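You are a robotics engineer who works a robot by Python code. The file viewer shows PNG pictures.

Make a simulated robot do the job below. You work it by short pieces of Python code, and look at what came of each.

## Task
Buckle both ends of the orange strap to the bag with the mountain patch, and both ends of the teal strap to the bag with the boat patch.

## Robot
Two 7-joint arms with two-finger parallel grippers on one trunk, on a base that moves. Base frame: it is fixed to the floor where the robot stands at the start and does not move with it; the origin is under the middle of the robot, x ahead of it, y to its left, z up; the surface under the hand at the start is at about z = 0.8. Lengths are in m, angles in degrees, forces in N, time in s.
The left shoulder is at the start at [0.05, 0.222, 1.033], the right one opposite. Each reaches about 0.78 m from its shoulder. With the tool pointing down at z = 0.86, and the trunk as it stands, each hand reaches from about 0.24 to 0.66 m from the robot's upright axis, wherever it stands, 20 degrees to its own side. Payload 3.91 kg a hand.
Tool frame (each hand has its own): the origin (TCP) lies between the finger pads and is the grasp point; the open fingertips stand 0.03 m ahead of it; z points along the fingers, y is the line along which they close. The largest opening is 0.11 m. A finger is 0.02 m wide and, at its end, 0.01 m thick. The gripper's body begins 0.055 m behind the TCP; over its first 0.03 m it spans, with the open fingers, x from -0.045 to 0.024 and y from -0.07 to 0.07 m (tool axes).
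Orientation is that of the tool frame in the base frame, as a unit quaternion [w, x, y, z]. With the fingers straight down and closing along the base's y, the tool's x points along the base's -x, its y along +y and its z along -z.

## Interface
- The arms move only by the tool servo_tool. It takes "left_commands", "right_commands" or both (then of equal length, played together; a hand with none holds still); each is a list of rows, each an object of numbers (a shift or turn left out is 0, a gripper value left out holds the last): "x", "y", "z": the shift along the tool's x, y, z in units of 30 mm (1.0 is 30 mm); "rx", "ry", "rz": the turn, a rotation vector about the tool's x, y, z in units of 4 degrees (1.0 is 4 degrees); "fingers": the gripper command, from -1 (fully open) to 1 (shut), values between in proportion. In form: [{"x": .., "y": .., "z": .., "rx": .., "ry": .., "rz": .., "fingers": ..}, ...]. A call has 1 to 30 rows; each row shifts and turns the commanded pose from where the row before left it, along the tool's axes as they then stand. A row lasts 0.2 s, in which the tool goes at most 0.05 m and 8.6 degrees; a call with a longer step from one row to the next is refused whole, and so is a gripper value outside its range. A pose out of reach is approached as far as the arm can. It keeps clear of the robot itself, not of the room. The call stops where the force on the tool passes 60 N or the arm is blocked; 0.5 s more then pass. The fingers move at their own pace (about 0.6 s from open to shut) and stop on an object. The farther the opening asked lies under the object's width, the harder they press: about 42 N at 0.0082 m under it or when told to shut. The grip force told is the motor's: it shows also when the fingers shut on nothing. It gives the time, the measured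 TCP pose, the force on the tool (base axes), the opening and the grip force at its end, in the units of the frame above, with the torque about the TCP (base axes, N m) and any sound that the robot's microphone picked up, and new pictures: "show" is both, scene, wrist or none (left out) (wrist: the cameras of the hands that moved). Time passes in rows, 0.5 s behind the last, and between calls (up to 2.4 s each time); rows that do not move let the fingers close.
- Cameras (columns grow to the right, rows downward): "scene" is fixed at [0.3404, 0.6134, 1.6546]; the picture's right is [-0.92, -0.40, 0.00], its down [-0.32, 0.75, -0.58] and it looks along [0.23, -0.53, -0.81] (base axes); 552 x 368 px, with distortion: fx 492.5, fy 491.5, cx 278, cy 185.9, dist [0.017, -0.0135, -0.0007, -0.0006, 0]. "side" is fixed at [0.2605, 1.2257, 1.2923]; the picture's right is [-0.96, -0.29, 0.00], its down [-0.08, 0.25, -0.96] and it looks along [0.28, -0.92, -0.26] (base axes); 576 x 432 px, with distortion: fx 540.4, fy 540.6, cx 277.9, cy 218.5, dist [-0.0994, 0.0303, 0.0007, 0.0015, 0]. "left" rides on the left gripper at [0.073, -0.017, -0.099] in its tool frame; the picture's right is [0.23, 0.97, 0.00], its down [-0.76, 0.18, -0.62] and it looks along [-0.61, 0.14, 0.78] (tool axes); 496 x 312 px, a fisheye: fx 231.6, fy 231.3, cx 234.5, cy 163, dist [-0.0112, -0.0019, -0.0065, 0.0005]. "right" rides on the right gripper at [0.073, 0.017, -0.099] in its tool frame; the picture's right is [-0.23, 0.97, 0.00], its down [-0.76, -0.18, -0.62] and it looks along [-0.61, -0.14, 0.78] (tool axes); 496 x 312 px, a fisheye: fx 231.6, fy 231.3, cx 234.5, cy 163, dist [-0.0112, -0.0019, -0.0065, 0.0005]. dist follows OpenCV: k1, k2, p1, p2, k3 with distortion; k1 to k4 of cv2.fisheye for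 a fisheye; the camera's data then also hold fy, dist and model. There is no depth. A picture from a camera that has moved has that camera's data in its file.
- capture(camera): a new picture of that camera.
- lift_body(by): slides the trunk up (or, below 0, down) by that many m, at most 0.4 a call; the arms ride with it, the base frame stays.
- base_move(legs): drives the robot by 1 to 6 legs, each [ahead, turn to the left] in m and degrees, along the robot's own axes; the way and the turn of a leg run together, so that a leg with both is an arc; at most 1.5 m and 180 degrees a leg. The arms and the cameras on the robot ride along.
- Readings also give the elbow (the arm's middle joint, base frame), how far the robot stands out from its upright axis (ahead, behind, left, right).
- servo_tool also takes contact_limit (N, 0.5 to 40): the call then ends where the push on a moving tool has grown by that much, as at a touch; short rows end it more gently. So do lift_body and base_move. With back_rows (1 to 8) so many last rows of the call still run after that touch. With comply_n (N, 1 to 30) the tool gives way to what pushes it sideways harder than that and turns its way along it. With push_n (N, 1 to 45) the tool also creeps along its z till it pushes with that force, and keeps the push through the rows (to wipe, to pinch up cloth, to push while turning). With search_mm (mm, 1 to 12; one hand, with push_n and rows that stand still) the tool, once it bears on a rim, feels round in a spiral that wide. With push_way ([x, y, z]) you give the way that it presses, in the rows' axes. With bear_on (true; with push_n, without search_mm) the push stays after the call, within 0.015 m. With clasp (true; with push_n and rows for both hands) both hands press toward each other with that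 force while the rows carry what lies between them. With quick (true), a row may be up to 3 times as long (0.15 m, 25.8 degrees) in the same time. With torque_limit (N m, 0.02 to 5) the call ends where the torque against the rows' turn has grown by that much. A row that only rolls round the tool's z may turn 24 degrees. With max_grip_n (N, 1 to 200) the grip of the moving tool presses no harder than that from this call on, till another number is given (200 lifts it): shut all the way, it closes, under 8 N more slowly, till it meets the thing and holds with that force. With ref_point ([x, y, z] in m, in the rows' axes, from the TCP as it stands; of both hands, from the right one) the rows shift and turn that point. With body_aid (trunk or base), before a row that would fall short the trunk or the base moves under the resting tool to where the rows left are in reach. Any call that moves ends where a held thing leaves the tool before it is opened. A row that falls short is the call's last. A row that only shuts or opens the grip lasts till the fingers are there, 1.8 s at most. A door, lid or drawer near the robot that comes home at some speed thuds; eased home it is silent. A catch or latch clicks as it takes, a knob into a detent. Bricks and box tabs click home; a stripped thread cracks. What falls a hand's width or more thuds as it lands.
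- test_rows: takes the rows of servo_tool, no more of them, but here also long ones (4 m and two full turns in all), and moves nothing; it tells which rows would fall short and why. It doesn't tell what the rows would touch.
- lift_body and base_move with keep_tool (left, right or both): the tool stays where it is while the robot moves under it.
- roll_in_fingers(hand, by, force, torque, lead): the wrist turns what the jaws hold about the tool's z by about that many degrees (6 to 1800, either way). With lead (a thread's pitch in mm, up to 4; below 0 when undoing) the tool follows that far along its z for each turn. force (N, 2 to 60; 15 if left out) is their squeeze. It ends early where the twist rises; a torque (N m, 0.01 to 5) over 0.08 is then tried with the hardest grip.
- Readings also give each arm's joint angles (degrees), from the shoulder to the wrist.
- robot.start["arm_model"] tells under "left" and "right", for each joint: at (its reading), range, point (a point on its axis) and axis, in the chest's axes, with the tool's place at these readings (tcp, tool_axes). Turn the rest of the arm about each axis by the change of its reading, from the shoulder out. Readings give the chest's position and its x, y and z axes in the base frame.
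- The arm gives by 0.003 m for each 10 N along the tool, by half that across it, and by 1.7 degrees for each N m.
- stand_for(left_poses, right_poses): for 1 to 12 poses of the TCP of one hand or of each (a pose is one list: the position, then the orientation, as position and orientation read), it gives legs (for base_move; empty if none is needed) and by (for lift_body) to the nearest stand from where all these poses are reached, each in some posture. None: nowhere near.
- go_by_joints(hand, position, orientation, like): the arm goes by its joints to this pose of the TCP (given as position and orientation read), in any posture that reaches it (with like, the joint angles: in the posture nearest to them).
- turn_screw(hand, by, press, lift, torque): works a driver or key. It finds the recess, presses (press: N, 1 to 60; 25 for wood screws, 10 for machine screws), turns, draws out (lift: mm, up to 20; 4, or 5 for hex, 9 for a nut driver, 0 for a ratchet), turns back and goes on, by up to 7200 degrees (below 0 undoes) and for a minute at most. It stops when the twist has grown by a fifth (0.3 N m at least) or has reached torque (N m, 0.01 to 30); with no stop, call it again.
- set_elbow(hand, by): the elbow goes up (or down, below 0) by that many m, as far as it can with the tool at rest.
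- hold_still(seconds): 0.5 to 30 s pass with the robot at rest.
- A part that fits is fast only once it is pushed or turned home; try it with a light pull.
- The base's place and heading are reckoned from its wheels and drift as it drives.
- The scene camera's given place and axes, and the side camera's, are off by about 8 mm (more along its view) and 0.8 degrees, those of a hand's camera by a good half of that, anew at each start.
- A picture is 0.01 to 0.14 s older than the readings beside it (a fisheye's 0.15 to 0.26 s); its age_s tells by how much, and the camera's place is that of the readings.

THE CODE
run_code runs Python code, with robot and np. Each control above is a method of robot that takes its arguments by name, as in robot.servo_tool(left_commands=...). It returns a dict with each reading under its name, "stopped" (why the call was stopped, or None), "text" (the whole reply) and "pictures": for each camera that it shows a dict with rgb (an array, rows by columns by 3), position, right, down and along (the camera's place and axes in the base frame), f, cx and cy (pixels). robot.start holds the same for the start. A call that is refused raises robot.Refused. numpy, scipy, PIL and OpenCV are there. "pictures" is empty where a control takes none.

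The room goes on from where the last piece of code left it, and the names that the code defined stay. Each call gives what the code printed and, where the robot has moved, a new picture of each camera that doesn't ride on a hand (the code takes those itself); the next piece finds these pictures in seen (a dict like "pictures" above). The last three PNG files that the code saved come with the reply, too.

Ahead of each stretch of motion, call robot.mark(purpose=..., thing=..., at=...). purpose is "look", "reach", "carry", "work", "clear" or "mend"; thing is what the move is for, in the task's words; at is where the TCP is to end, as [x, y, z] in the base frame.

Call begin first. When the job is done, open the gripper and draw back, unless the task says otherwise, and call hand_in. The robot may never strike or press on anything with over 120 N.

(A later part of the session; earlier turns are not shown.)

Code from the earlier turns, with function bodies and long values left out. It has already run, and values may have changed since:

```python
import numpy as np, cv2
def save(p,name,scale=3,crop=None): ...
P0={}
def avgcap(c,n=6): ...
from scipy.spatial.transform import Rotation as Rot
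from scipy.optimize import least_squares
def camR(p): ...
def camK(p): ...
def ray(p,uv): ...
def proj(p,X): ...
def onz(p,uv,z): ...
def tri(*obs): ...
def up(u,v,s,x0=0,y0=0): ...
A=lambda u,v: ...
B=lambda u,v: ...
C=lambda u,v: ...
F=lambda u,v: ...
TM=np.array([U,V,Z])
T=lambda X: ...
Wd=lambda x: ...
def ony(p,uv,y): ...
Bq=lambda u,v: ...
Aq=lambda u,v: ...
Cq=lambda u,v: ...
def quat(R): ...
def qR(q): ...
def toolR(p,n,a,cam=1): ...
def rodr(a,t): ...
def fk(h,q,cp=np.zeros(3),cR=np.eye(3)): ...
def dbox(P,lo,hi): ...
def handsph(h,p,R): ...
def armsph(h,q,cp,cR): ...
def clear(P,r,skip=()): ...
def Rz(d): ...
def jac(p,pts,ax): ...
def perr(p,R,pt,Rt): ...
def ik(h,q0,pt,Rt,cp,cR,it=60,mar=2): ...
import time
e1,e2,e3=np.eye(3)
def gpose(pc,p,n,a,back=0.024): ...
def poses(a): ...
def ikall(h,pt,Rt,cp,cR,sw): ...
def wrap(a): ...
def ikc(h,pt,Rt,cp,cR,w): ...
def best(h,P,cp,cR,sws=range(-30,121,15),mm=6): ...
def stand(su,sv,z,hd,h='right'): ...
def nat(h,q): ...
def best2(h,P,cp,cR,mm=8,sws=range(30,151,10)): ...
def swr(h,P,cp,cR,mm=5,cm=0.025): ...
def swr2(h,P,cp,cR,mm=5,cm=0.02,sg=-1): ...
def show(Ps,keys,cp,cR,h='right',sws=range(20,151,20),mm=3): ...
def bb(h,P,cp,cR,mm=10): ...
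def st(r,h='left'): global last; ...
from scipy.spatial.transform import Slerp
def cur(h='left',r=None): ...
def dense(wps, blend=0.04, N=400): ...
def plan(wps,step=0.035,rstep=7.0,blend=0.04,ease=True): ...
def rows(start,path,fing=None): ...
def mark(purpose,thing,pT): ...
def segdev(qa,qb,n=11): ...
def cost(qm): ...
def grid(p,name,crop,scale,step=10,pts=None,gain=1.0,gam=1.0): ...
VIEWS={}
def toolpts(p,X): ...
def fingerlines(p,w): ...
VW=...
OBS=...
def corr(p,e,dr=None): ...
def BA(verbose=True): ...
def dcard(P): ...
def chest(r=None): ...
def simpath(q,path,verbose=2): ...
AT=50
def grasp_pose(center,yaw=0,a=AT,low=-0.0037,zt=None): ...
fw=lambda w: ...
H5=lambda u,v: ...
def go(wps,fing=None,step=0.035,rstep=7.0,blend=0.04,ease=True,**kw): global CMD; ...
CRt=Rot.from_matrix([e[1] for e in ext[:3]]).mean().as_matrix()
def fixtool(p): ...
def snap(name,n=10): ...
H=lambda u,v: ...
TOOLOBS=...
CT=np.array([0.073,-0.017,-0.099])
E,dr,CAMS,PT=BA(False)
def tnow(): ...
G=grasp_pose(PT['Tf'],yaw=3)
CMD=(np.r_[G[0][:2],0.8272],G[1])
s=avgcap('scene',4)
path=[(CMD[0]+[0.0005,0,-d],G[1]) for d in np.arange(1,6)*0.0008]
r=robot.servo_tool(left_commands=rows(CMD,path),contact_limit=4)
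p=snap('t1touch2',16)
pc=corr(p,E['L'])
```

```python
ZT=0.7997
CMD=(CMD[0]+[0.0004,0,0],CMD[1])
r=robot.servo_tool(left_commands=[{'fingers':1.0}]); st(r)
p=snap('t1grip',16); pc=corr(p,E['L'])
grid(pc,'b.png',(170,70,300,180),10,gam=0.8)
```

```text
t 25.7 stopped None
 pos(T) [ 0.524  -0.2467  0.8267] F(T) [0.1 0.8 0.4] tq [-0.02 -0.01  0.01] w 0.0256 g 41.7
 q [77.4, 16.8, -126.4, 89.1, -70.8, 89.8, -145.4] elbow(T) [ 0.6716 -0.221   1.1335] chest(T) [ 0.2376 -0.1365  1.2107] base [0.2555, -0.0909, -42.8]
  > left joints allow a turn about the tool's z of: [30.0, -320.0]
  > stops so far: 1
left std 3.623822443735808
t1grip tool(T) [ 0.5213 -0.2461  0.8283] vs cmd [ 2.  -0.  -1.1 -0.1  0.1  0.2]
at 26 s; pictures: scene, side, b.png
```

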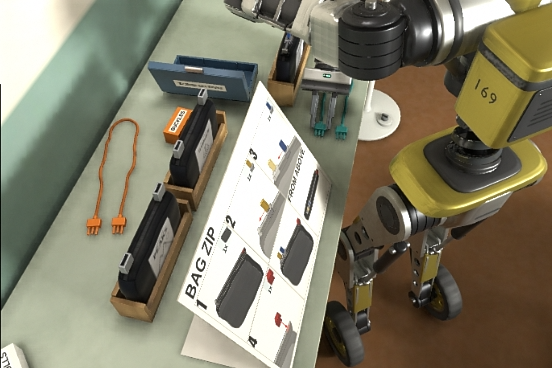

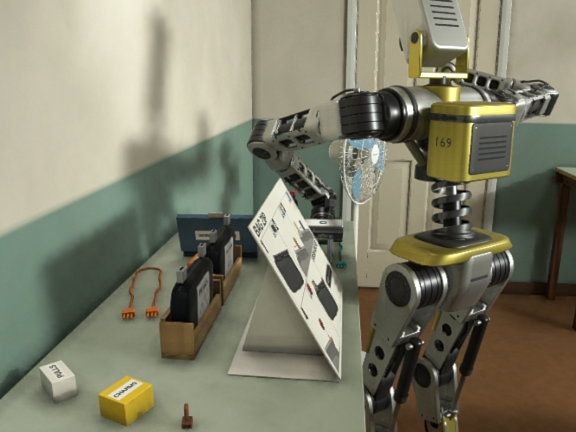

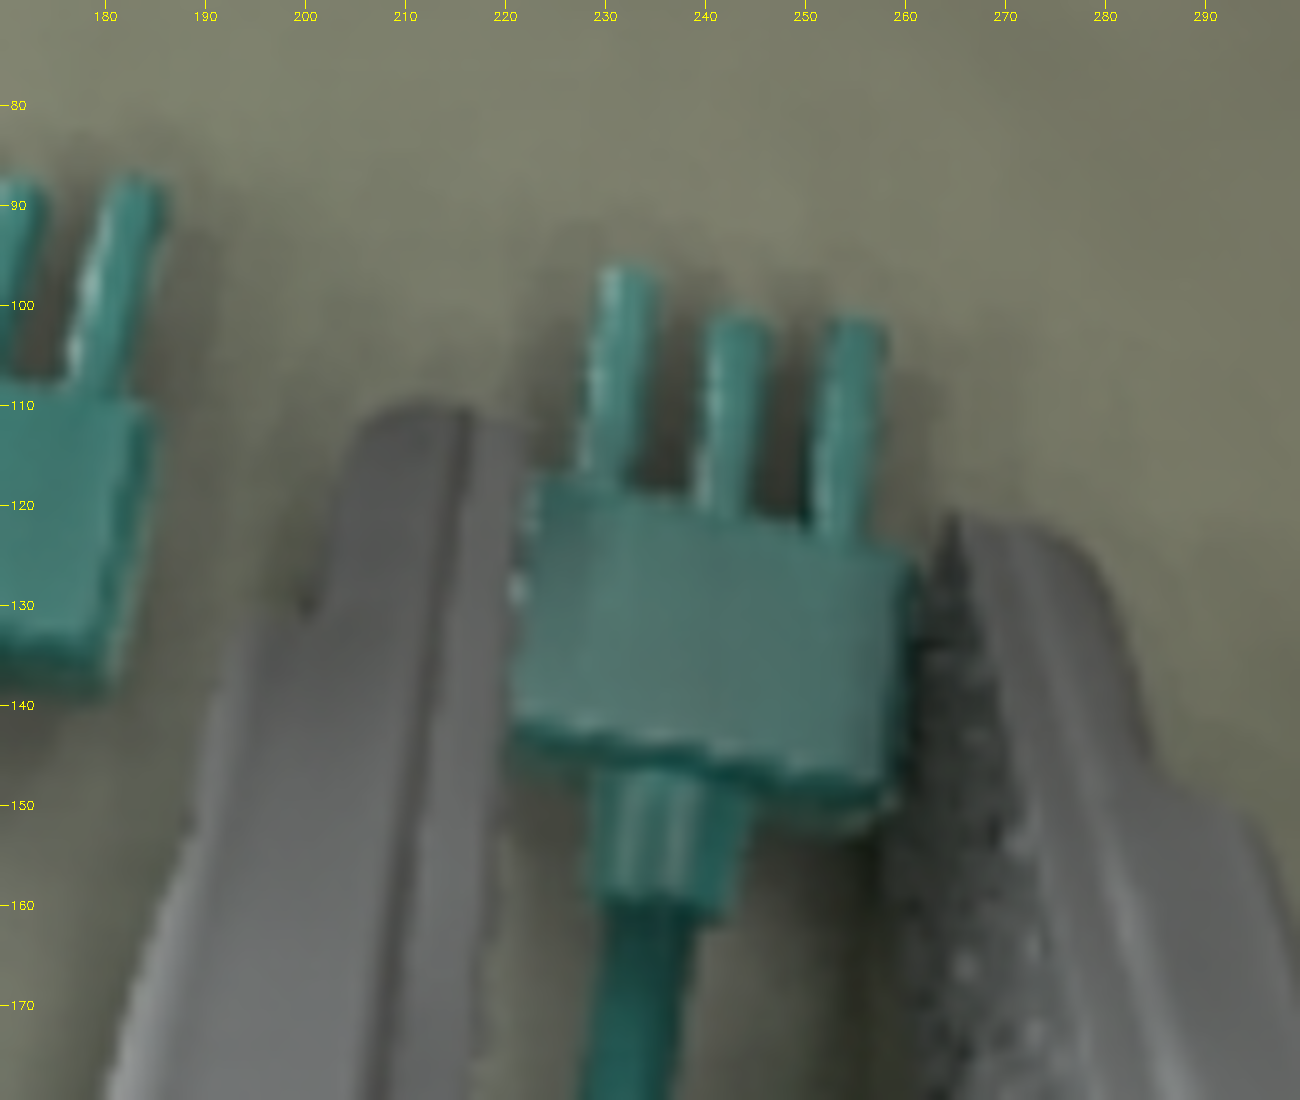

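```python
def camtool():
    R=CRt@Rot.from_rotvec(E['L'][3:]).as_matrix(); q=dict(P0['left']); q['position']=CT+CRt@E['L'][:3]; q['right'],q['down'],q['along']=R.T; return q
ct=camtool()
a_=np.radians(AT); nT=np.array([np.sin(a_),0,-np.cos(a_)]); pT=np.array([np.cos(a_),0,np.sin(a_)]); lowT=np.array([-0.01,0,0.03])
def onplane(c,uv,p0,n):
    o,d=ray(c,uv); return o+d*((p0-o)@n)/(d@n)
def pl_coords(X): return np.array([(X-lowT)@pT,X[1],(X-lowT)@nT])*1000
for hgt in (0.006,0.008,0.010):
    cs=[pl_coords(onplane(ct,H(*uv),lowT+hgt*nT,nT)) for uv in [(522,473),(920,555),(893,802),(476,735)]]
    print(hgt,np.round(cs,1))
for uv in [(630,265),(742,317),(858,320),(660,905)]: print(pl_coords(onplane(ct,H(*uv),lowT+0.005*nT,nT)).round(1))
```

```text
0.006 [[ 13.  -13.1   6. ]
 [ 13.1  13.5   6. ]
 [ -4.1  13.7   6. ]
 [ -4.9 -13.1   6. ]]
0.008 [[ 12.2 -13.3   8. ]
 [ 12.2  13.    8. ]
 [ -4.7  13.2   8. ]
 [ -5.4 -13.2   8. ]]
0.01 [[ 11.3 -13.4  10. ]
 [ 11.4  12.5  10. ]
 [ -5.3  12.7  10. ]
 [ -6.  -13.4  10. ]]
[30.2 -8.4  5. ]
[28.1 -0.4  5. ]
[29.8  7.6  5. ]
[-13.2  -0.    5. ]
at 26 s; pictures: none, as the robot has not moved
```

```python
tipT=lowT+0.0297*pT+0.005*nT
def ppose(tip,yaw,pitch,tT=None):
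    Q=Rz(yaw)@rodr(e1,-np.radians(pitch)); R=toolR(Q@e2,Q@e3,AT); return np.array(tip,float)-R@(tipT if tT is None else tT),R
BOX={'table':([0.43,-0.73,0.76],[1.01,1.4,ZT]),'wall':([1.005,-2,0],[1.2,2,2]),
'bagM':([0.737,0.085,ZT],[0.782,0.295,0.925]),'bagB':([0.737,-0.16,ZT],[0.782,0.047,0.925]),'stands':([0.73,-0.17,ZT],[0.795,0.305,0.868]),
'buck':([0.81,-0.185,ZT],[0.865,-0.105,0.833]),'toolbox':([0.695,-0.41,ZT],[0.935,-0.22,0.927]),'bag3':([0.61,-0.52,ZT],[0.655,-0.292,0.963]),'stand3':([0.6,-0.52,ZT],[0.663,-0.281,0.868])}
for k in ('M1','M2','B1','B2'): v=PT[k][1]; BOX[k]=([0.752,v-0.015,0.92],[0.767,v+0.015,0.957])
def dcard(P):
    a=np.array([0.468,0.8]);b=np.array([0.621,1.065]);q=P[:,[0,2]];t=np.clip((q-a)@(b-a)/((b-a)@(b-a)),0,1)
    d=np.linalg.norm(q-(a+t[:,None]*(b-a)),axis=1); dv=np.maximum(np.maximum(-0.078-P[:,1],P[:,1]-0.344),0); return np.hypot(d,dv)
print(CMD[0]+CMD[1]@tipT)
W=[ppose([0.522,-0.197,0.86],0,8),ppose([0.57,-0.195,0.92],-35,30),ppose([0.665,-0.18,0.975],-68,60),ppose([0.735,-0.145,0.995],-88,85),ppose([0.7585,-0.1286,0.987],-90,90)]
path=plan([CMD]+W,step=0.035,rstep=7.5); print(len(path))
qs=simpath(last['left_joint angles'],path,1)
rw=rows(CMD,path); print(robot.test_rows(left_commands=rw)['text'])
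```

```text
[ 0.5209 -0.1999  0.8053]
19
0 [ 0.523 -0.244  0.845] [  80.   19. -126.   95.  -71.   89. -143.] err 0.0000 clr 0.022 bag3 arm 0.022 bag3 elb [ 0.679 -0.216  1.15 ]
1 [ 0.523 -0.24   0.879] [  86.   23. -125.  105.  -73.   87. -140.] err 0.0001 clr 0.026 bag3 arm 0.045 bag3 elb [ 0.694 -0.203  1.181]
2 [ 0.528 -0.236  0.902] [  91.   26. -124.  113.  -76.   87. -142.] err 0.0000 clr 0.026 bag3 arm 0.072 bag3 elb [ 0.703 -0.191  1.203]
3 [ 0.533 -0.232  0.915] [  94.   28. -124.  119.  -80.   86. -144.] err 0.0000 clr 0.028 bag3 arm 0.091 bag3 elb [ 0.709 -0.18   1.217]
4 [ 0.539 -0.228  0.929] [  97.   31. -123.  124.  -84.   86. -148.] err 0.0000 clr 0.035 bag3 arm 0.111 bag3 elb [ 0.715 -0.167  1.231]
5 [ 0.545 -0.224  0.942] [ 100.   34. -123.  130.  -87.   85. -151.] err 0.0000 clr 0.045 bag3 arm 0.115 card elb [ 0.721 -0.15   1.243]
6 [ 0.551 -0.221  0.955] [ 103.   39. -123.  135.  -90.   85. -156.] err 0.0000 clr 0.057 bag3 arm 0.119 card elb [ 0.727 -0.128  1.255]
7 [ 0.564 -0.215  0.968] [ 106.   46. -123.  139.  -93.   84. -165.] err 0.0001 clr 0.067 bag3 arm 0.122 card elb [ 0.734 -0.091  1.262]
8 [ 0.581 -0.209  0.979] [ 128.   39. -146.  142.  -91.   63. -171.] err 0.0130 clr 0.063 card arm 0.144 card elb [ 0.707 -0.09   1.345]
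9 [ 0.599 -0.203  0.989] [ 129.   44. -146.  143.  -98.   63. -171.] err 0.0542 clr 0.059 card arm 0.136 card elb [ 0.714 -0.067  1.336]
10 [ 0.617 -0.197  1.   ] [ 126.   40. -146.  143. -100.   59. -171.] err 0.0856 clr 0.063 card arm 0.136 card elb [ 0.711 -0.09   1.336]
11 [ 0.636 -0.19   1.011] [ 125.   40. -146.  143. -104.   57. -171.] err 0.1232 clr 0.064 bag3 arm 0.134 card elb [ 0.712 -0.093  1.333]
12 [ 0.654 -0.184  1.021] [ 124.   40. -146.  143. -109.   55. -171.] err 0.1611 clr 0.062 bag3 arm 0.132 card elb [ 0.712 -0.095  1.331]
13 [ 0.674 -0.176  1.028] [ 123.   40. -146.  143. -113.   52. -171.] err 0.2007 clr 0.059 bag3 arm 0.128 card elb [ 0.715 -0.095  1.325]
14 [ 0.696 -0.167  1.032] [ 121.   41. -146.  143. -117.   50. -171.] err 0.2409 clr 0.056 bag3 arm 0.121 card elb [ 0.718 -0.094  1.317]
15 [ 0.717 -0.159  1.036] [ 119.   42. -146.  143. -121.   47. -171.] err 0.2812 clr 0.055 bag3 arm 0.115 card elb [ 0.722 -0.092  1.309]
16 [ 0.739 -0.15   1.04 ] [ 122.   46. -146.  143. -118.   48. -171.] err 0.3579 clr 0.058 bag3 arm 0.115 card elb [ 0.724 -0.067  1.312]
17 [ 0.766 -0.137  1.038] [ 117.   46. -146.  139. -125.   41. -171.] err 0.3870 clr 0.041 bag3 arm 0.104 card elb [ 0.729 -0.075  1.295]
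18 [ 0.78  -0.129  1.033] [  92.   44. -116.    3. -163. -114. -152.] err 0.3780 clr -0.063 wall arm 0.092 card elb [ 0.736 -0.105  1.208]
left hand would fall short: row 9, 10, 11, 12, 13, 14, 15, 16, 17, 18, 19 (row 9: joint 7 at its end (1 is at the shoulder); short by 0.009 m and 3.0 degrees; another posture of the arm reaches the last pose; with body_aid the robot looks for a place from which the rows are in reach)
at 26 s; pictures: scene, side
```

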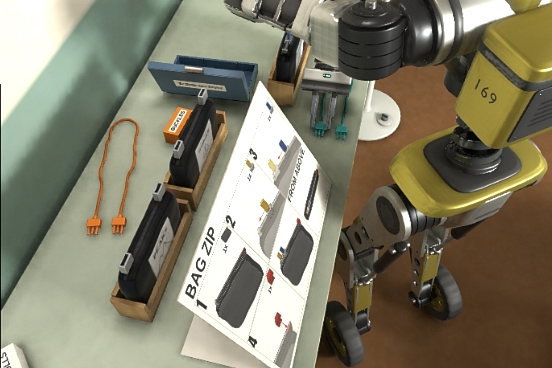

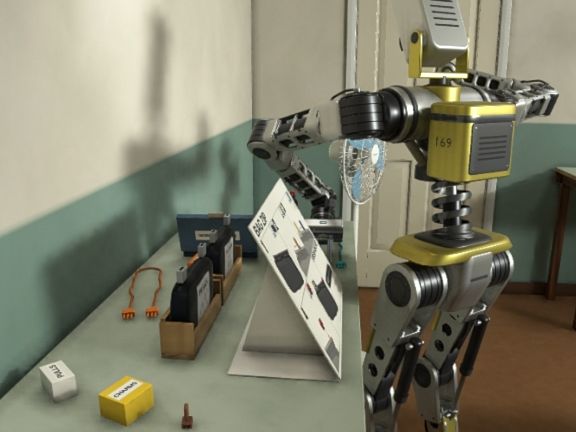

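```python
cp,cR=chest()
PG={'On':grasp_pose(PT['On']),'Of':grasp_pose(PT['Of'])}
for k in ('On','Of'):
    for dz in (0.1,0.25): PG[k+str(dz)]=(PG[k][0]+[0,0,dz],PG[k][1])
for k in ('M1','M2','B1','B2'): PG[k]=ppose([0.759,PT[k][1],0.938],-90,90)
def show2(keys,sg=1,sws=range(10,91,10)):
  for k in keys:
    print(k,PG[k][0])
    for w in sws:
        for q,m in ikc('left',*PG[k],cp,cR,w):
            if m<2 or q[5]*sg<0: continue
            P_,r_=armsph('left',q,cp,cR); c,kk=clear(P_[:20],r_[:20],skip=('wall',))
            print('  ',w,q.round(0),round(m),round(c,3),kk,'elb',fk('left',q,cp,cR)[2][3].round(3))
show2(('On','On0.1','On0.25','Of','M2','M1'))
```

```text
On [0.8751 0.0976 0.8276]
   40 [  78.   73. -135.   70. -104.   77.  152.] 12 0.037 bagB elb [0.726 0.051 1.176]
   50 [  61.   76. -110.   70. -112.   83.  150.] 22 0.037 bagB elb [0.717 0.07  1.16 ]
   60 [  37.   76.  -79.   70. -120.   88.  147.] 25 0.031 B1 elb [0.706 0.085 1.142]
   70 [  17.   74.  -51.   70. -128.   93.  144.] 22 0.023 B1 elb [0.694 0.096 1.121]
   80 [   5.   70.  -32.   70. -137.   97.  140.] 18 0.005 card elb [0.68  0.103 1.1  ]
   90 [  -1.   65.  -18.   70. -146.  100.  136.] 15 -0.018 card elb [0.667 0.106 1.077]
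On0.1 [0.8751 0.0976 0.9276]
   10 [-54. 127. -20.  85. -77.  62. 150.] 12 0.096 B1 elb [ 0.729 -0.014  1.296]
   20 [-50. 120. -16.  85. -85.  68. 151.] 16 0.096 B1 elb [0.727 0.017 1.289]
   30 [-47. 114. -11.  85. -93.  75. 151.] 19 0.096 B1 elb [0.722 0.045 1.276]
   40 [ -44.  107.   -7.   85. -100.   82.  150.] 22 0.096 B1 elb [0.716 0.072 1.259]
   50 [ -42.  101.   -1.   85. -107.   89.  149.] 23 0.096 B1 elb [0.709 0.094 1.238]
   60 [ -47.   94.   11.   85. -114.   95.  146.] 19 0.096 B2 elb [0.7   0.113 1.214]
   70 [ -11.   87.  -17.   85. -122.  101.  143.] 14 0.076 card elb [0.69  0.126 1.187]
   80 [ -20.   81.   -0.   85. -130.  107.  139.] 8 0.048 card elb [0.679 0.135 1.158]
   90 [ -19.   74.    6.   85. -139.  112.  134.] 3 0.017 card elb [0.668 0.137 1.128]
On0.25 [0.8751 0.0976 1.0776]
   10 [154.  40. 142.  93. -69.  68. 135.] 5 0.169 card elb [ 0.672 -0.01   1.401]
   10 [-26. 140. -38.  93. -69.  68. 135.] 7 0.169 card elb [ 0.672 -0.01   1.401]
   20 [159.  46. 145.  93. -76.  75. 138.] 2 0.169 card elb [0.672 0.023 1.392]
   20 [-21. 134. -35.  93. -76.  75. 138.] 13 0.169 card elb [0.672 0.023 1.392]
   30 [-15. 129. -33.  93. -83.  82. 139.] 18 0.169 card elb [0.672 0.055 1.378]
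   40 [ -8. 122. -31.  93. -90.  90. 139.] 25 0.166 card elb [0.672 0.083 1.358]
   50 [ -1. 116. -31.  93. -97.  97. 139.] 18 0.16 card elb [0.672 0.108 1.333]
   60 [   9.  110.  -32.   93. -104.  104.  137.] 11 0.151 card elb [0.672 0.128 1.305]
   70 [  23.  104.  -39.   93. -111.  111.  135.] 4 0.136 card elb [0.671 0.142 1.273]
Of [0.9226 0.1125 0.8276]
   30 [  75.   65. -140.   52.  -93.   71.  140.] 7 0.063 card elb [0.733 0.018 1.161]
   40 [  67.   68. -124.   52. -102.   75.  139.] 23 0.055 card elb [0.727 0.034 1.151]
   50 [  56.   70. -104.   52. -111.   79.  138.] 34 0.045 card elb [0.72  0.047 1.14 ]
   60 [  43.   70.  -83.   52. -119.   83.  136.] 32 0.034 card elb [0.713 0.058 1.126]
   70 [  31.   69.  -63.   52. -128.   87.  134.] 28 0.021 card elb [0.704 0.066 1.111]
   80 [  22.   67.  -45.   52. -137.   90.  131.] 25 0.008 card elb [0.695 0.071 1.094]
   90 [  16.   63.  -31.   52. -146.   93.  127.] 18 -0.006 card elb [0.686 0.072 1.078]
M2 [0.7809 0.1172 0.9843]
   10 [158.  61. 126.  74. -21.  83.  -7.] 12 0.154 card elb [0.695 0.074 1.325]
   10 [-22. 119. -54.  74. -21.  83.  -7.] 28 0.154 card elb [0.695 0.074 1.325]
   20 [-11. 115. -56.  74. -29.  86.  -2.] 29 0.153 card elb [0.685 0.099 1.318]
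   30 [  1. 112. -59.  74. -38.  89.   4.] 26 0.151 card elb [0.675 0.123 1.306]
   40 [ 16. 109. -65.  74. -45.  93.   8.] 22 0.145 card elb [0.665 0.143 1.29 ]
   50 [ 34. 107. -74.  74. -53.  98.  12.] 17 0.137 card elb [0.655 0.161 1.271]
   60 [ 55. 106. -86.  74. -60. 103.  16.] 12 0.123 card elb [0.646 0.175 1.248]
   70 [ 76. 106. -98.  74. -67. 108.  18.] 7 0.097 card elb [0.639 0.185 1.223]
M1 [0.7809 0.2604 0.9843]
   10 [  0. 104. -80.  46. -30.  95. -24.] 20 0.128 card elb [0.68  0.133 1.263]
   20 [ 17. 103. -87.  46. -39.  97. -21.] 18 0.127 card elb [0.671 0.147 1.258]
   30 [ 33. 103. -94.  46. -47. 100. -18.] 15 0.124 card elb [0.662 0.159 1.251]
   40 [  49.  104. -100.   46.  -56.  103.  -16.] 12 0.118 card elb [0.653 0.169 1.242]
   50 [  65.  105. -106.   46.  -65.  106.  -14.] 9 0.105 card elb [0.645 0.178 1.23 ]
   60 [  78.  106. -110.   46.  -73.  110.  -12.] 5 0.091 card elb [0.638 0.185 1.217]
at 26 s; pictures: none, as the robot has not moved
```

```python
def spinp(pos,a,spin,yaw=0): return np.array(pos,float),toolR(Rz(yaw)@e2,e3,a)@Rz(-spin)
G=PG['On']; hov=(G[0]-0.13*G[1][:,2]+[0,0,0.06],G[1]); print(hov[0])
W=[(CMD[0]+[0,-0.005,0.06],CMD[1]),spinp([0.535,-0.265,0.98],42,40),spinp([0.62,-0.245,1.065],35,135),spinp([0.74,-0.18,1.075],35,225),spinp([0.84,-0.085,1.04],42,315),hov]
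def dense(wps,blend=0.04,N=400,rw_=0.30):
    ps=np.array([w[0] for w in wps]); Rs=Rot.from_matrix([w[1] for w in wps])
    seg=[max(np.linalg.norm(ps[i+1]-ps[i]),(Rs[i].inv()*Rs[i+1]).magnitude()*RW,1e-6) for i in range(len(wps)-1)]
    s=np.r_[0,np.cumsum(seg)]; ss=np.linspace(0,s[-1],N)
    P=np.array([np.interp(ss,s,ps[:,k]) for k in range(3)]).T; Q=Slerp(s,Rs)(np.clip(ss,0,s[-1])).as_quat()
    for i in range(1,N):
        if Q[i]@Q[i-1]<0: Q[i]*=-1
    if len(wps)>2 and blend>0:
        k=int(blend/(s[-1]/N)); P2=P.copy();Q2=Q.copy()
        for i in range(N):
            kk=min(k,i,N-1-i); P2[i]=P[i-kk:i+kk+1].mean(0); Q2[i]=Q[i-kk:i+kk+1].mean(0)
        P,Q=P2,Q2
    return P,Rot.from_quat(Q)
RW=0.15
path=plan([CMD]+W,step=0.03,rstep=14.5); print(len(path))
qs=simpath(last['left_joint angles'],path,2)
rw=rows(CMD,path); print(robot.test_rows(left_commands=rw)['text'])
PG['hov']=hov; PG['pre']=(G[0]-0.05*G[1][:,2]+[0,0,0.03],G[1]); show2(('hov','pre'),sws=range(30,81,10))
```

```text
[ 0.8751 -0.002   0.9712]
29
0 [ 0.523 -0.247  0.842] [  79.   18. -126.   91.  -70.   90. -144.] err 0.0000 clr 0.016 bag3 arm 0.016 bag3 elb [ 0.675 -0.22   1.145]
2 [ 0.525 -0.253  0.901] [  87.   21. -123.  100.  -66.   93. -134.] err 0.0001 clr 0.021 bag3 arm 0.041 bag3 elb [ 0.688 -0.212  1.186]
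4 [ 0.533 -0.262  0.959] [  98.   24. -122.  107.  -61.   93. -111.] err 0.0001 clr 0.045 bag3 arm 0.097 bag3 elb [ 0.696 -0.2    1.24 ]
6 [ 0.553 -0.261  0.998] [ 108.   27. -125.  111.  -58.   93.  -87.] err 0.0000 clr 0.066 bag3 arm 0.136 bag3 elb [ 0.701 -0.177  1.282]
8 [ 0.579 -0.255  1.024] [ 116.   31. -129.  112.  -56.   92.  -65.] err 0.0000 clr 0.079 bag3 arm 0.149 card elb [ 0.702 -0.151  1.314]
10 [ 0.604 -0.249  1.049] [ 124.   33. -135.  113.  -54.   92.  -42.] err 0.0000 clr 0.105 bag3 arm 0.160 card elb [ 0.698 -0.126  1.344]
12 [ 0.635 -0.237  1.066] [ 132.   35. -142.  113.  -54.   91.  -20.] err 0.0000 clr 0.124 bag3 arm 0.165 card elb [ 0.692 -0.103  1.366]
14 [ 0.673 -0.216  1.069] [ 134.   40. -146.  111.  -58.   94.    3.] err 0.0000 clr 0.126 bag3 arm 0.163 card elb [ 0.7   -0.073  1.363]
16 [ 0.711 -0.196  1.073] [ 135.   48. -146.  109.  -65.   99.   27.] err 0.0000 clr 0.146 bag3 arm 0.158 card elb [ 0.711 -0.041  1.345]
18 [ 0.748 -0.172  1.072] [ 134.   54. -146.  106.  -71.  103.   50.] err 0.0000 clr 0.151 card arm 0.151 card elb [ 0.718 -0.013  1.327]
20 [ 0.78  -0.142  1.061] [ 133.   60. -146.  103.  -79.  107.   74.] err 0.0000 clr 0.115 wall arm 0.143 card elb [0.723 0.009 1.306]
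22 [ 0.811 -0.112  1.05 ] [ 131.   65. -146.   99.  -86.  109.   96.] err 0.0000 clr 0.095 wall arm 0.136 card elb [0.725 0.026 1.288]
24 [ 0.841 -0.078  1.033] [ 127.   68. -146.   94.  -93.  109.  117.] err 0.0000 clr 0.094 wall arm 0.127 card elb [0.725 0.039 1.27 ]
26 [ 0.861 -0.035  0.998] [ 121.   72. -146.   90. -100.  107.  138.] err 0.0000 clr 0.085 wall arm 0.117 card elb [0.725 0.052 1.249]
28 [ 0.875 -0.002  0.971] [ 115.   73. -146.   85. -103.  103.  152.] err 0.0000 clr 0.068 wall arm 0.110 card elb [0.726 0.054 1.237]
every row is in reach
hov [ 0.8751 -0.002   0.9712]
   30 [-52. 126.  -1.  85. -81.  82. 153.] 14 0.118 B2 elb [ 0.727 -0.017  1.304]
   40 [-53. 120.   7.  85. -88.  89. 153.] 13 0.118 B2 elb [0.729 0.01  1.286]
   50 [-56. 113.  17.  85. -95.  96. 153.] 10 0.118 B2 elb [0.728 0.033 1.264]
   60 [ -64.  107.   32.   85. -103.  103.  152.] 2 0.111 card elb [0.726 0.052 1.239]
   70 [  98.   78. -122.   85. -111.  109.  150.] 6 0.094 card elb [0.722 0.067 1.211]
pre [0.8751 0.0593 0.8898]
   60 [  77.   80. -116.   79. -113.   94.  150.] 21 0.063 B2 elb [0.716 0.079 1.187]
   70 [  41.   80.  -72.   79. -121.  100.  147.] 15 0.059 card elb [0.706 0.093 1.162]
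   80 [  16.   76.  -39.   79. -130.  106.  143.] 9 0.038 card elb [0.695 0.102 1.136]
at 26 s; pictures: scene, side
```

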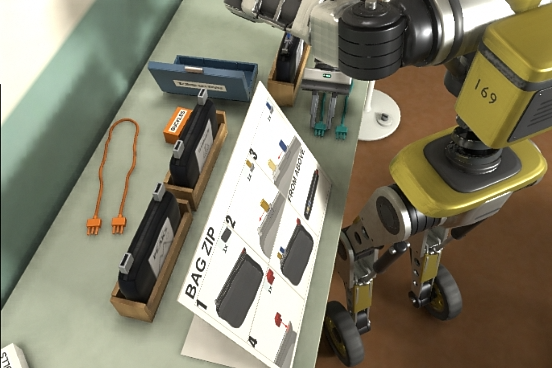

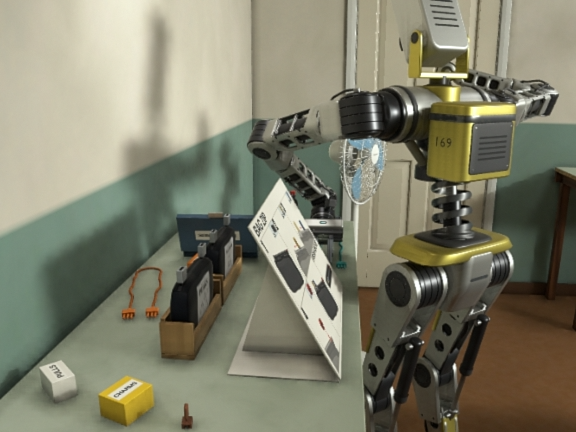

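```python
hov=(np.array([0.876,0.005,0.965]),toolR(e2,e3,42))
W=[(CMD[0]+[-0.003,-0.005,0.06],CMD[1]),spinp([0.533,-0.265,0.98],40,40),spinp([0.62,-0.245,1.06],28,135),spinp([0.74,-0.18,1.065],25,225),spinp([0.84,-0.085,1.03],32,315),hov]
path=plan([CMD]+W,step=0.03,rstep=14.5); print(len(path))
qs=simpath(last['left_joint angles'],path,4)
rw=rows(CMD,path); tt=robot.test_rows(left_commands=rw)['text']; print(tt)
if tt.startswith('every') and len(rw)<=30:
    mark('mend','teal strap: let go, the wrist cannot turn it to the socket in this posture',CMD[0])
    r=robot.servo_tool(left_commands=[{'fingers':fw(0.038)}]); print(r['left_width'])
    mark('reach','orange strap, first plug',PG['On'][0])
    r=robot.servo_tool(left_commands=rw,quick=True); st(r); CMD=hov if not r['stopped'] else cur()
    p=snap('o1hov'); pc=corr(p,E['L']); grid(pc,'a.png',(0,0,496,312),3,step=0,pts=[proj(pc,Wd(PT[k])) for k in PT])
```

```text
29
0 [ 0.523 -0.247  0.842] [  79.   18. -126.   92.  -70.   90. -144.] err 0.0000 clr 0.017 bag3 arm 0.017 bag3 elb [ 0.675 -0.22   1.145]
4 [ 0.531 -0.262  0.96 ] [  99.   24. -122.  109.  -62.   92. -110.] err 0.0001 clr 0.048 bag3 arm 0.101 bag3 elb [ 0.698 -0.197  1.242]
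8 [ 0.578 -0.255  1.022] [ 116.   34. -128.  115.  -58.   89.  -64.] err 0.0000 clr 0.082 bag3 arm 0.148 card elb [ 0.709 -0.135  1.313]
12 [ 0.636 -0.237  1.061] [ 133.   41. -140.  117.  -59.   88.  -18.] err 0.0000 clr 0.132 bag3 arm 0.162 card elb [ 0.702 -0.075  1.359]
16 [ 0.712 -0.195  1.064] [ 138.   55. -146.  113.  -68.   94.   28.] err 0.0000 clr 0.147 card arm 0.154 card elb [ 0.714 -0.006  1.334]
20 [ 0.781 -0.141  1.051] [ 137.   67. -146.  107.  -82.  102.   74.] err 0.0000 clr 0.114 wall arm 0.138 card elb [0.719 0.044 1.29 ]
24 [ 0.843 -0.075  1.022] [ 132.   75. -146.   96.  -95.  105.  117.] err 0.0000 clr 0.095 wall arm 0.121 card elb [0.717 0.071 1.256]
28 [0.876 0.005 0.965] [ 120.   80. -146.   87. -105.  100.  150.] err 0.0000 clr 0.067 wall arm 0.105 card elb [0.715 0.083 1.229]
every row is in reach
0.0379
t 32.5 stopped None
 pos(T) [0.8772 0.0069 0.9631] F(T) [ 0.3 -0.2 -0.6] tq [0.   0.   0.02] w 0.0379 g 0.0
 q [111.3, 81.6, -134.3, 87.1, -107.8, 103.1, 148.5] elbow(T) [0.716  0.0915 1.2118] chest(T) [ 0.2379 -0.1358  1.2068] base [0.2555, -0.0909, -42.8]
  > left joints allow a turn about the tool's z of: [320.0, -20.0]
  > stops so far: 1
left std 3.4044112414884387
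o1hov tool(T) [0.8767 0.0078 0.9632] vs cmd [-0.7 -2.8  1.8 -0.2 -0.  -0.3]
at 33 s; pictures: scene, side, a.png
```

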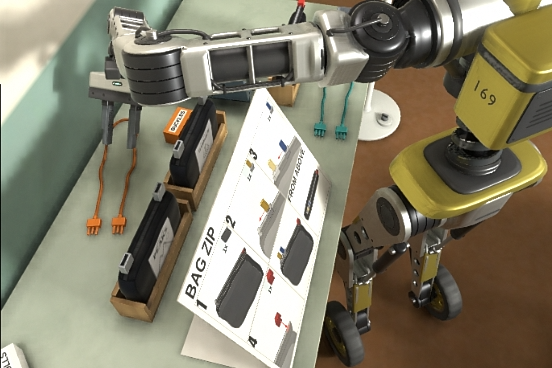

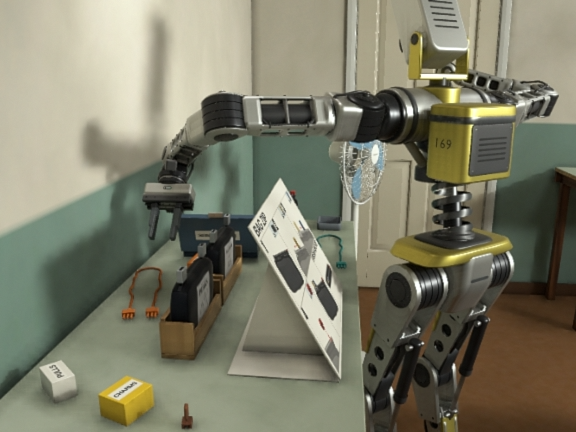

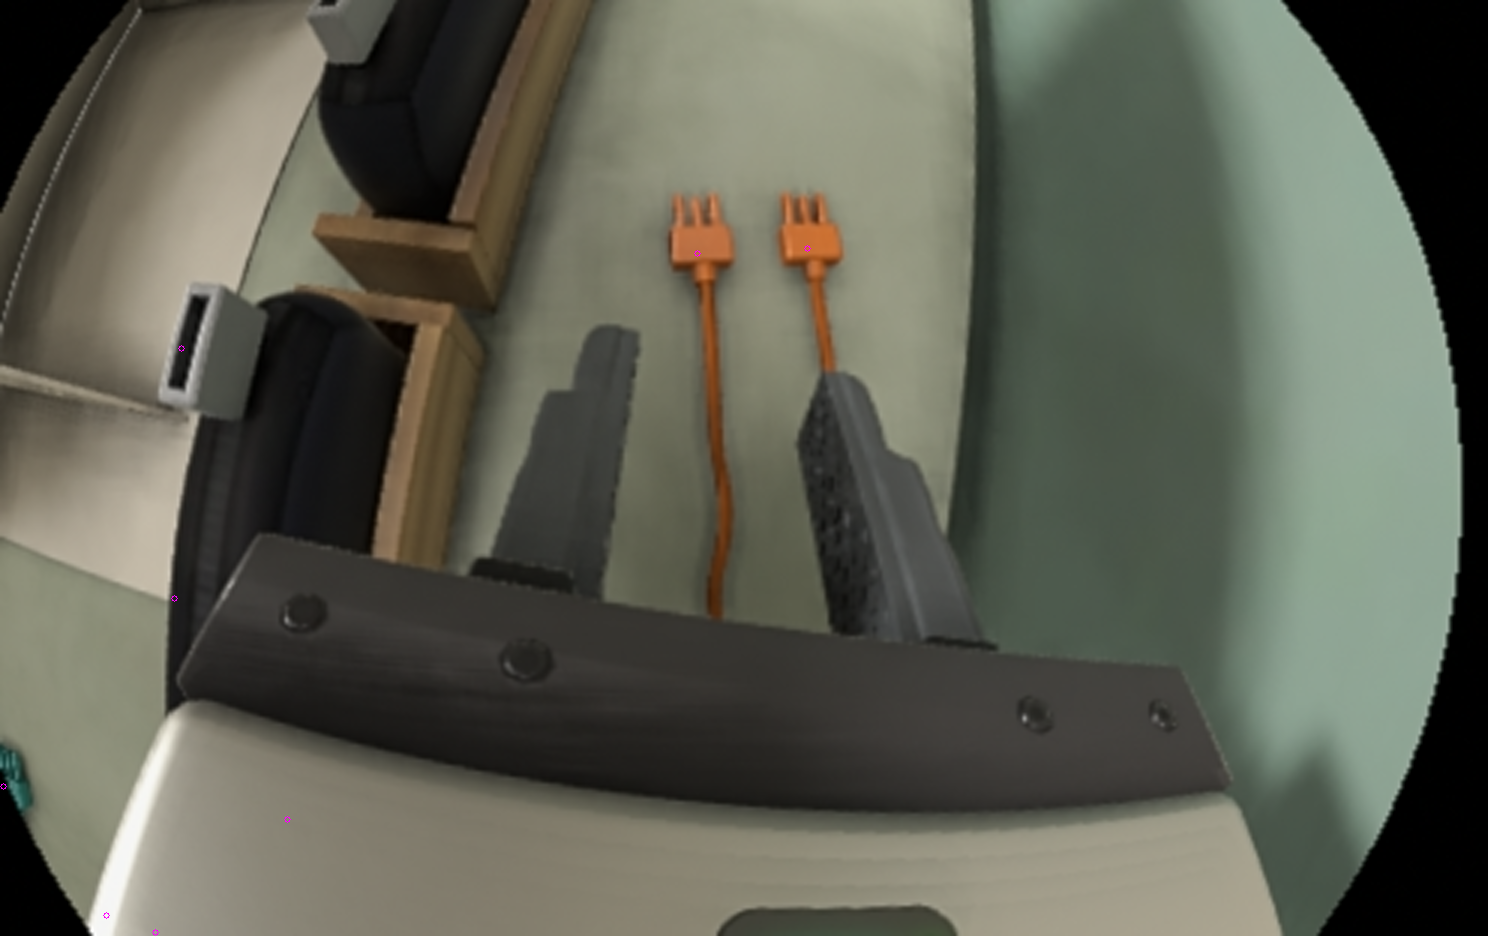

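```python
p=VIEWS['o1hov']
grid(p,'a.png',(215,55,295,125),14,gam=0.9)
grid(p,'b.png',(45,85,100,145),16,gam=0.8)
```

```text
at 33 s; pictures: a.png, b.png
```

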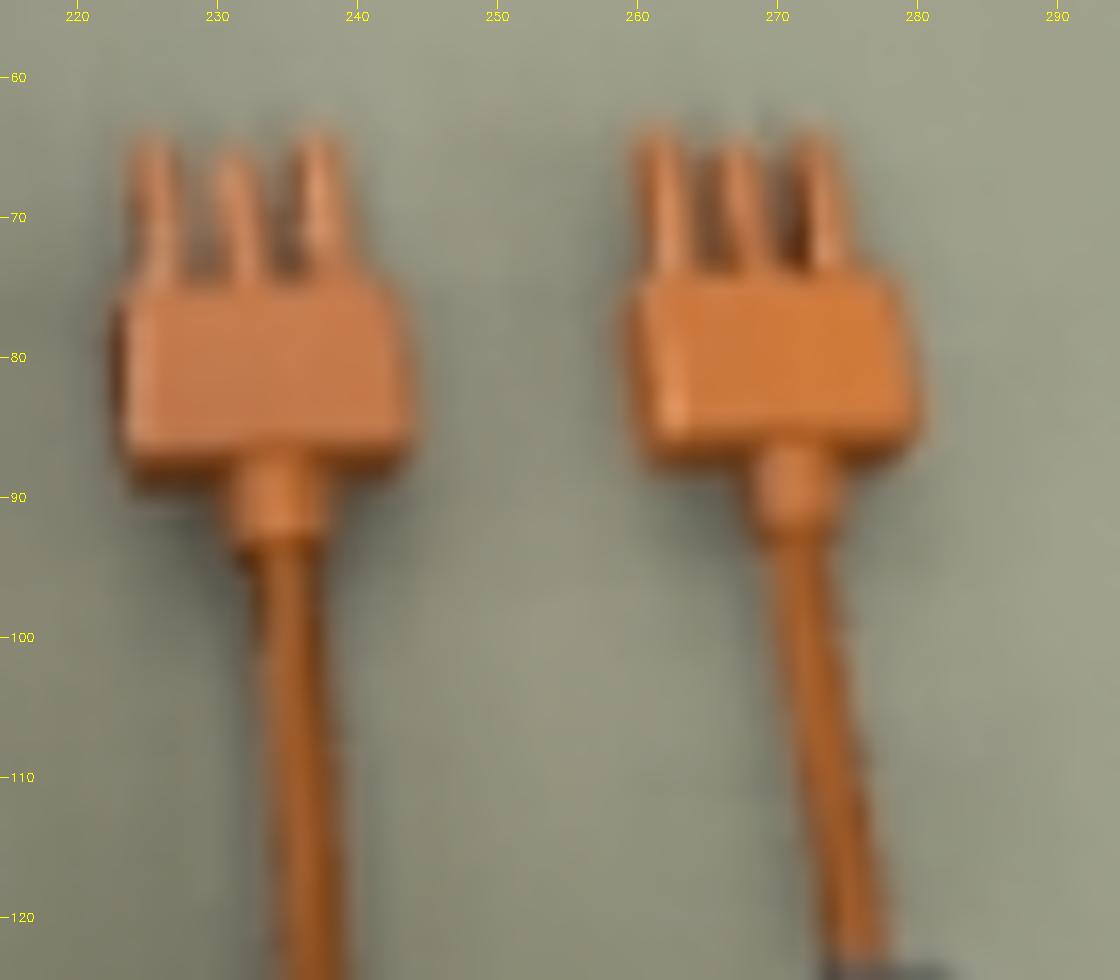

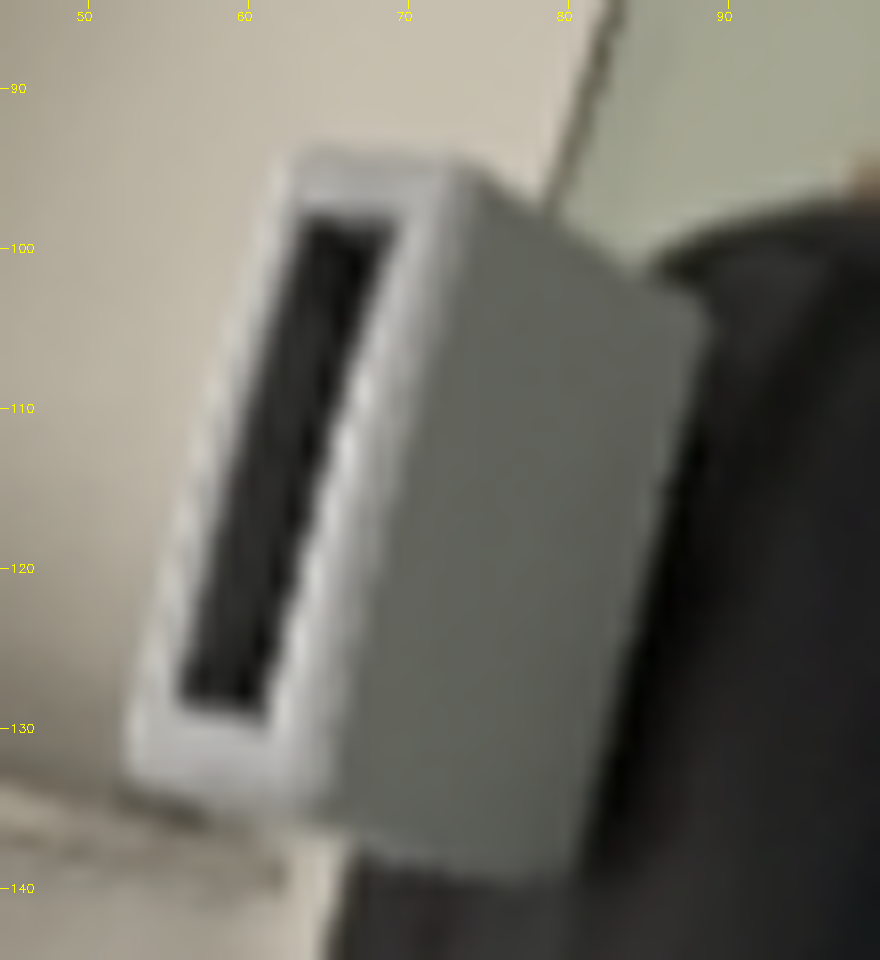

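```python
ZPRI={'Tn':0.8095,'Tf':0.8095,'On':0.8095,'Of':0.8095,'stB':ZT,'stM':ZT,'st3':ZT}
def BA(verbose=True):
    names=list(OBS); X0=np.array([tri(*[(VW[v][0],uv) for v,uv in OBS[n].items()])[0] if len(OBS[n])>1 else Wd(PT[n]) for n in names])
    hv=[v for v in VW if VW[v][1] in 'LR']; nh=len(hv)
    def unpack(x):
        E={k:x[6*i:6*i+6] for i,k in enumerate('SDLR')}; dr=x[24:27]; pn=dict(zip(hv,x[27:27+6*nh].reshape(-1,6))); cams={}
        for v,(p,k,m) in VW.items():
            if v in pn:
                p=dict(p); Q=Rot.from_rotvec(pn[v][3:]).as_matrix(); p['position']=p['position']+pn[v][:3]
                p['right'],p['down'],p['along']=(Q@camR(p)).T
                if 'tool' in p: fixtool(p)
            cams[v]=corr(p,E[k],None if m else dr)
        return E,dr,cams,x[27+6*nh:].reshape(-1,3),pn
    def res(x):
        E,dr,cams,X,pn=unpack(x); o=[]
        for v in VW:
            ii=[i for i,n in enumerate(names) if v in OBS[n]]
            if ii: o.append(((proj(cams[v],X[ii])-np.array([OBS[names[i]][v] for i in ii]))/(0.6 if VW[v][2]<2 else 0.4)).ravel())
        for v,xt,uv,sg in TOOLOBS: o.append((toolpts(cams[v],xt)[0]-uv)/sg)
        for k in 'SD': o+= [E[k][:3]/0.008,E[k][3:]/0.01]
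        for k in 'LR': o+= [E[k][:3]/0.003,E[k][3:]/0.006]
        for v in pn: o+=[pn[v][:3]/0.0009,pn[v][3:]/0.002]
        o.append([(X[names.index(n)][2]-z)/0.001 for n,z in ZPRI.items() if n in names])
        o.append(dr/[0.01,0.01,0.02]); return np.concatenate(o)
    s=least_squares(res,np.r_[np.zeros(27+6*nh),X0.ravel()],loss='soft_l1',x_scale=0.005,max_nfev=25)
    E,dr,cams,X,pn=unpack(s.x); PT_={n:T(x) for n,x in zip(names,X)}
    if verbose:
        for k in E: print(k,E[k][:3]*1000,np.degrees(E[k][3:]))
        print('drift',dr); print({v:(T(pn[v][:3])*1000).round(1) for v in pn})
        for n,Xi in zip(names,X): print(n,T(Xi),{v:round(float(np.linalg.norm(proj(cams[v],Xi)[0]-uv)),1) for v,uv in OBS[n].items()})
        print([ (toolpts(cams[v],xt)[0]-uv).round(1) for v,xt,uv,sg in TOOLOBS])
    return E,dr,cams,PT_
VW['o1hov']=(VIEWS['o1hov'],'L',2); H1=lambda u,v:up(u,v,14,215,55); H2=lambda u,v:up(u,v,16,45,85)
OBS['On']['o1hov']=H1(264,366); OBS['Of']['o1hov']=H1(780,355); OBS['B1']['o1hov']=H2(286,466)
t=time.time(); E,dr,CAMS,PT=BA(); print(time.time()-t)
pc=CAMS['o1hov']
for nm,l in (('slot',[(303,215),(402,222),(267,718),(177,703)]),('outer',[(288,146),(475,160),(330,840),(118,785)])):
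    print(nm,np.array([T(onz(pc,H2(*uv),PT['B1'][2])) for uv in l]))
for l in ([(235,150),(283,545)],[(738,145),(795,540)],[(150,130),(320,127)],[(657,125),(815,130)]):
    a,b=[T(onz(pc,H1(*uv),0.805)) for uv in l]; print(a,b,np.degrees(np.arctan2(*(a-b)[1::-1])))
```

```text
S [  1.7704   1.5186 -14.4727] [-0.2843 -0.08    0.0573]
D [ -2.3401 -14.4063  15.7197] [-0.162  -0.0795  0.1559]
L [-3.6826  0.359   1.3964] [ 0.3713 -0.0935 -0.0335]
R [ 0.505   4.1976 -0.4088] [-0.0684 -0.106   0.0642]
drift [-0.0011 -0.0013 -0.0044]
{'L0': array([ 0.4, -0.1,  0.4]), 'R0': array([ 0.4, -0.3, -0.2]), 'R1': array([-0.3,  0.2,  0.4]), 'L2': array([-0.6,  0.3, -0.8]), 'L3': array([ 0.9, -0.2, -0.1]), 'L4': array([ 0.6, -0.1,  0.7]), 't1pre': array([-0.6,  0.2,  1.2]), 't1low': array([0. , 0.4, 0.1]), 'o1hov': array([-0.7, -0.5,  0.2])}
Tn [ 0.4716 -0.2286  0.8087] {'S': 0.7, 'R0': 0.2, 'R1': 0.6, 'L0': 0.4, 'L3': 0.7, 'L4': 0.2}
Tf [ 0.5216 -0.2261  0.8089] {'S': 0.5, 'R0': 0.3, 'R1': 0.5, 'L0': 0.3, 'L3': 0.3, 'L4': 0.4, 't1pre': 0.1, 't1low': 0.0}
cBR [ 0.4694 -0.0756  0.8016] {'S': 1.0, 'D': 0.8, 'R0': 1.4, 'R1': 0.3, 'L0': 0.1, 'L3': 0.7, 'L4': 0.7, 't1pre': 0.4}
cBL [0.468  0.3402 0.8051] {'L0': 0.9, 'R1': 0.5, 'D': 0.2}
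cTR [ 0.6201 -0.0764  1.0625] {'S': 0.3, 'D': 0.6, 'R1': 0.5, 'L3': 0.2}
cTL [0.6209 0.3446 1.0658] {'S': 0.4, 'D': 0.3, 'L2': 1.6}
cfoot [ 0.6607 -0.0756  0.7991] {'R0': 0.9, 'R1': 0.6, 'L3': 0.4, 'L4': 0.3, 't1pre': 0.1}
cfootL [0.6606 0.3443 0.8056] {'S': 0.5, 'D': 1.3}
st3 [ 0.6011 -0.283   0.8002] {'S': 0.4, 'R0': 0.1, 'R1': 1.2, 'L3': 0.1, 'L4': 0.9}
stB [ 0.7311 -0.1659  0.7996] {'S': 0.3, 'R0': 0.3, 'R1': 0.3, 'L3': 0.4, 'L4': 0.2, 't1pre': 0.3}
stM [0.7326 0.3001 0.7997] {'S': 0.3, 'D': 0.4}
B2 [ 0.7581 -0.1274  0.9566] {'S': 0.2, 'D': 0.1, 'R1': 0.5, 'L3': 0.3, 'L4': 0.1}
B1 [0.7594 0.0149 0.9558] {'S': 0.0, 'D': 0.9, 'L3': 0.2, 'o1hov': 0.1}
M2 [0.7582 0.1177 0.9579] {'S': 0.4, 'D': 0.1, 'R1': 1.0}
M1 [0.7582 0.2613 0.9592] {'S': 0.2, 'D': 0.2, 'R1': 0.8}
Of [0.922  0.1346 0.8088] {'S': 0.3, 'D': 0.7, 'L4': 1.7, 'o1hov': 0.0}
On [0.874  0.1205 0.809 ] {'S': 0.3, 'D': 0.4, 'o1hov': 0.0}
lid [ 0.9191 -0.2232  0.9255] {'S': 0.2, 'D': 0.3}
tcorner [ 0.4323 -0.7272  0.7817] {'S': 0.1, 'R0': 0.4, 'R1': 0.5, 'D': 0.4}
[array([1. , 0.7]), array([-1.3,  0. ]), array([-0.6, -0.7]), array([0.1, 0. ]), array([-0.3, -1.2]), array([ 0.3, -0.4]), array([-0.2,  2. ]), array([1.5, 0.7]), array([-0.3, -0.1]), array([-0.4, -0.5])]
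4.851756811141968
slot [[0.7564 0.0252 0.9558]
 [0.7619 0.0254 0.9558]
 [0.7619 0.0049 0.9558]
 [0.7568 0.0048 0.9558]]
outer [[0.7543 0.0281 0.9558]
 [0.7648 0.0283 0.9558]
 [0.7667 0.0007 0.9558]
 [0.7546 0.0012 0.9558]]
[0.8675 0.1445 0.805 ] [0.8792 0.1048 0.805 ] 106.53975357702153
[0.9157 0.1587 0.805 ] [0.9269 0.1175 0.805 ] 105.25339231187307
[0.8591 0.1447 0.805 ] [0.875  0.1491 0.805 ] -164.41507731315565
[0.9073 0.1585 0.805 ] [0.9232 0.1629 0.805 ] -164.70891857846922
at 33 s; pictures: none, as the robot has not moved
```

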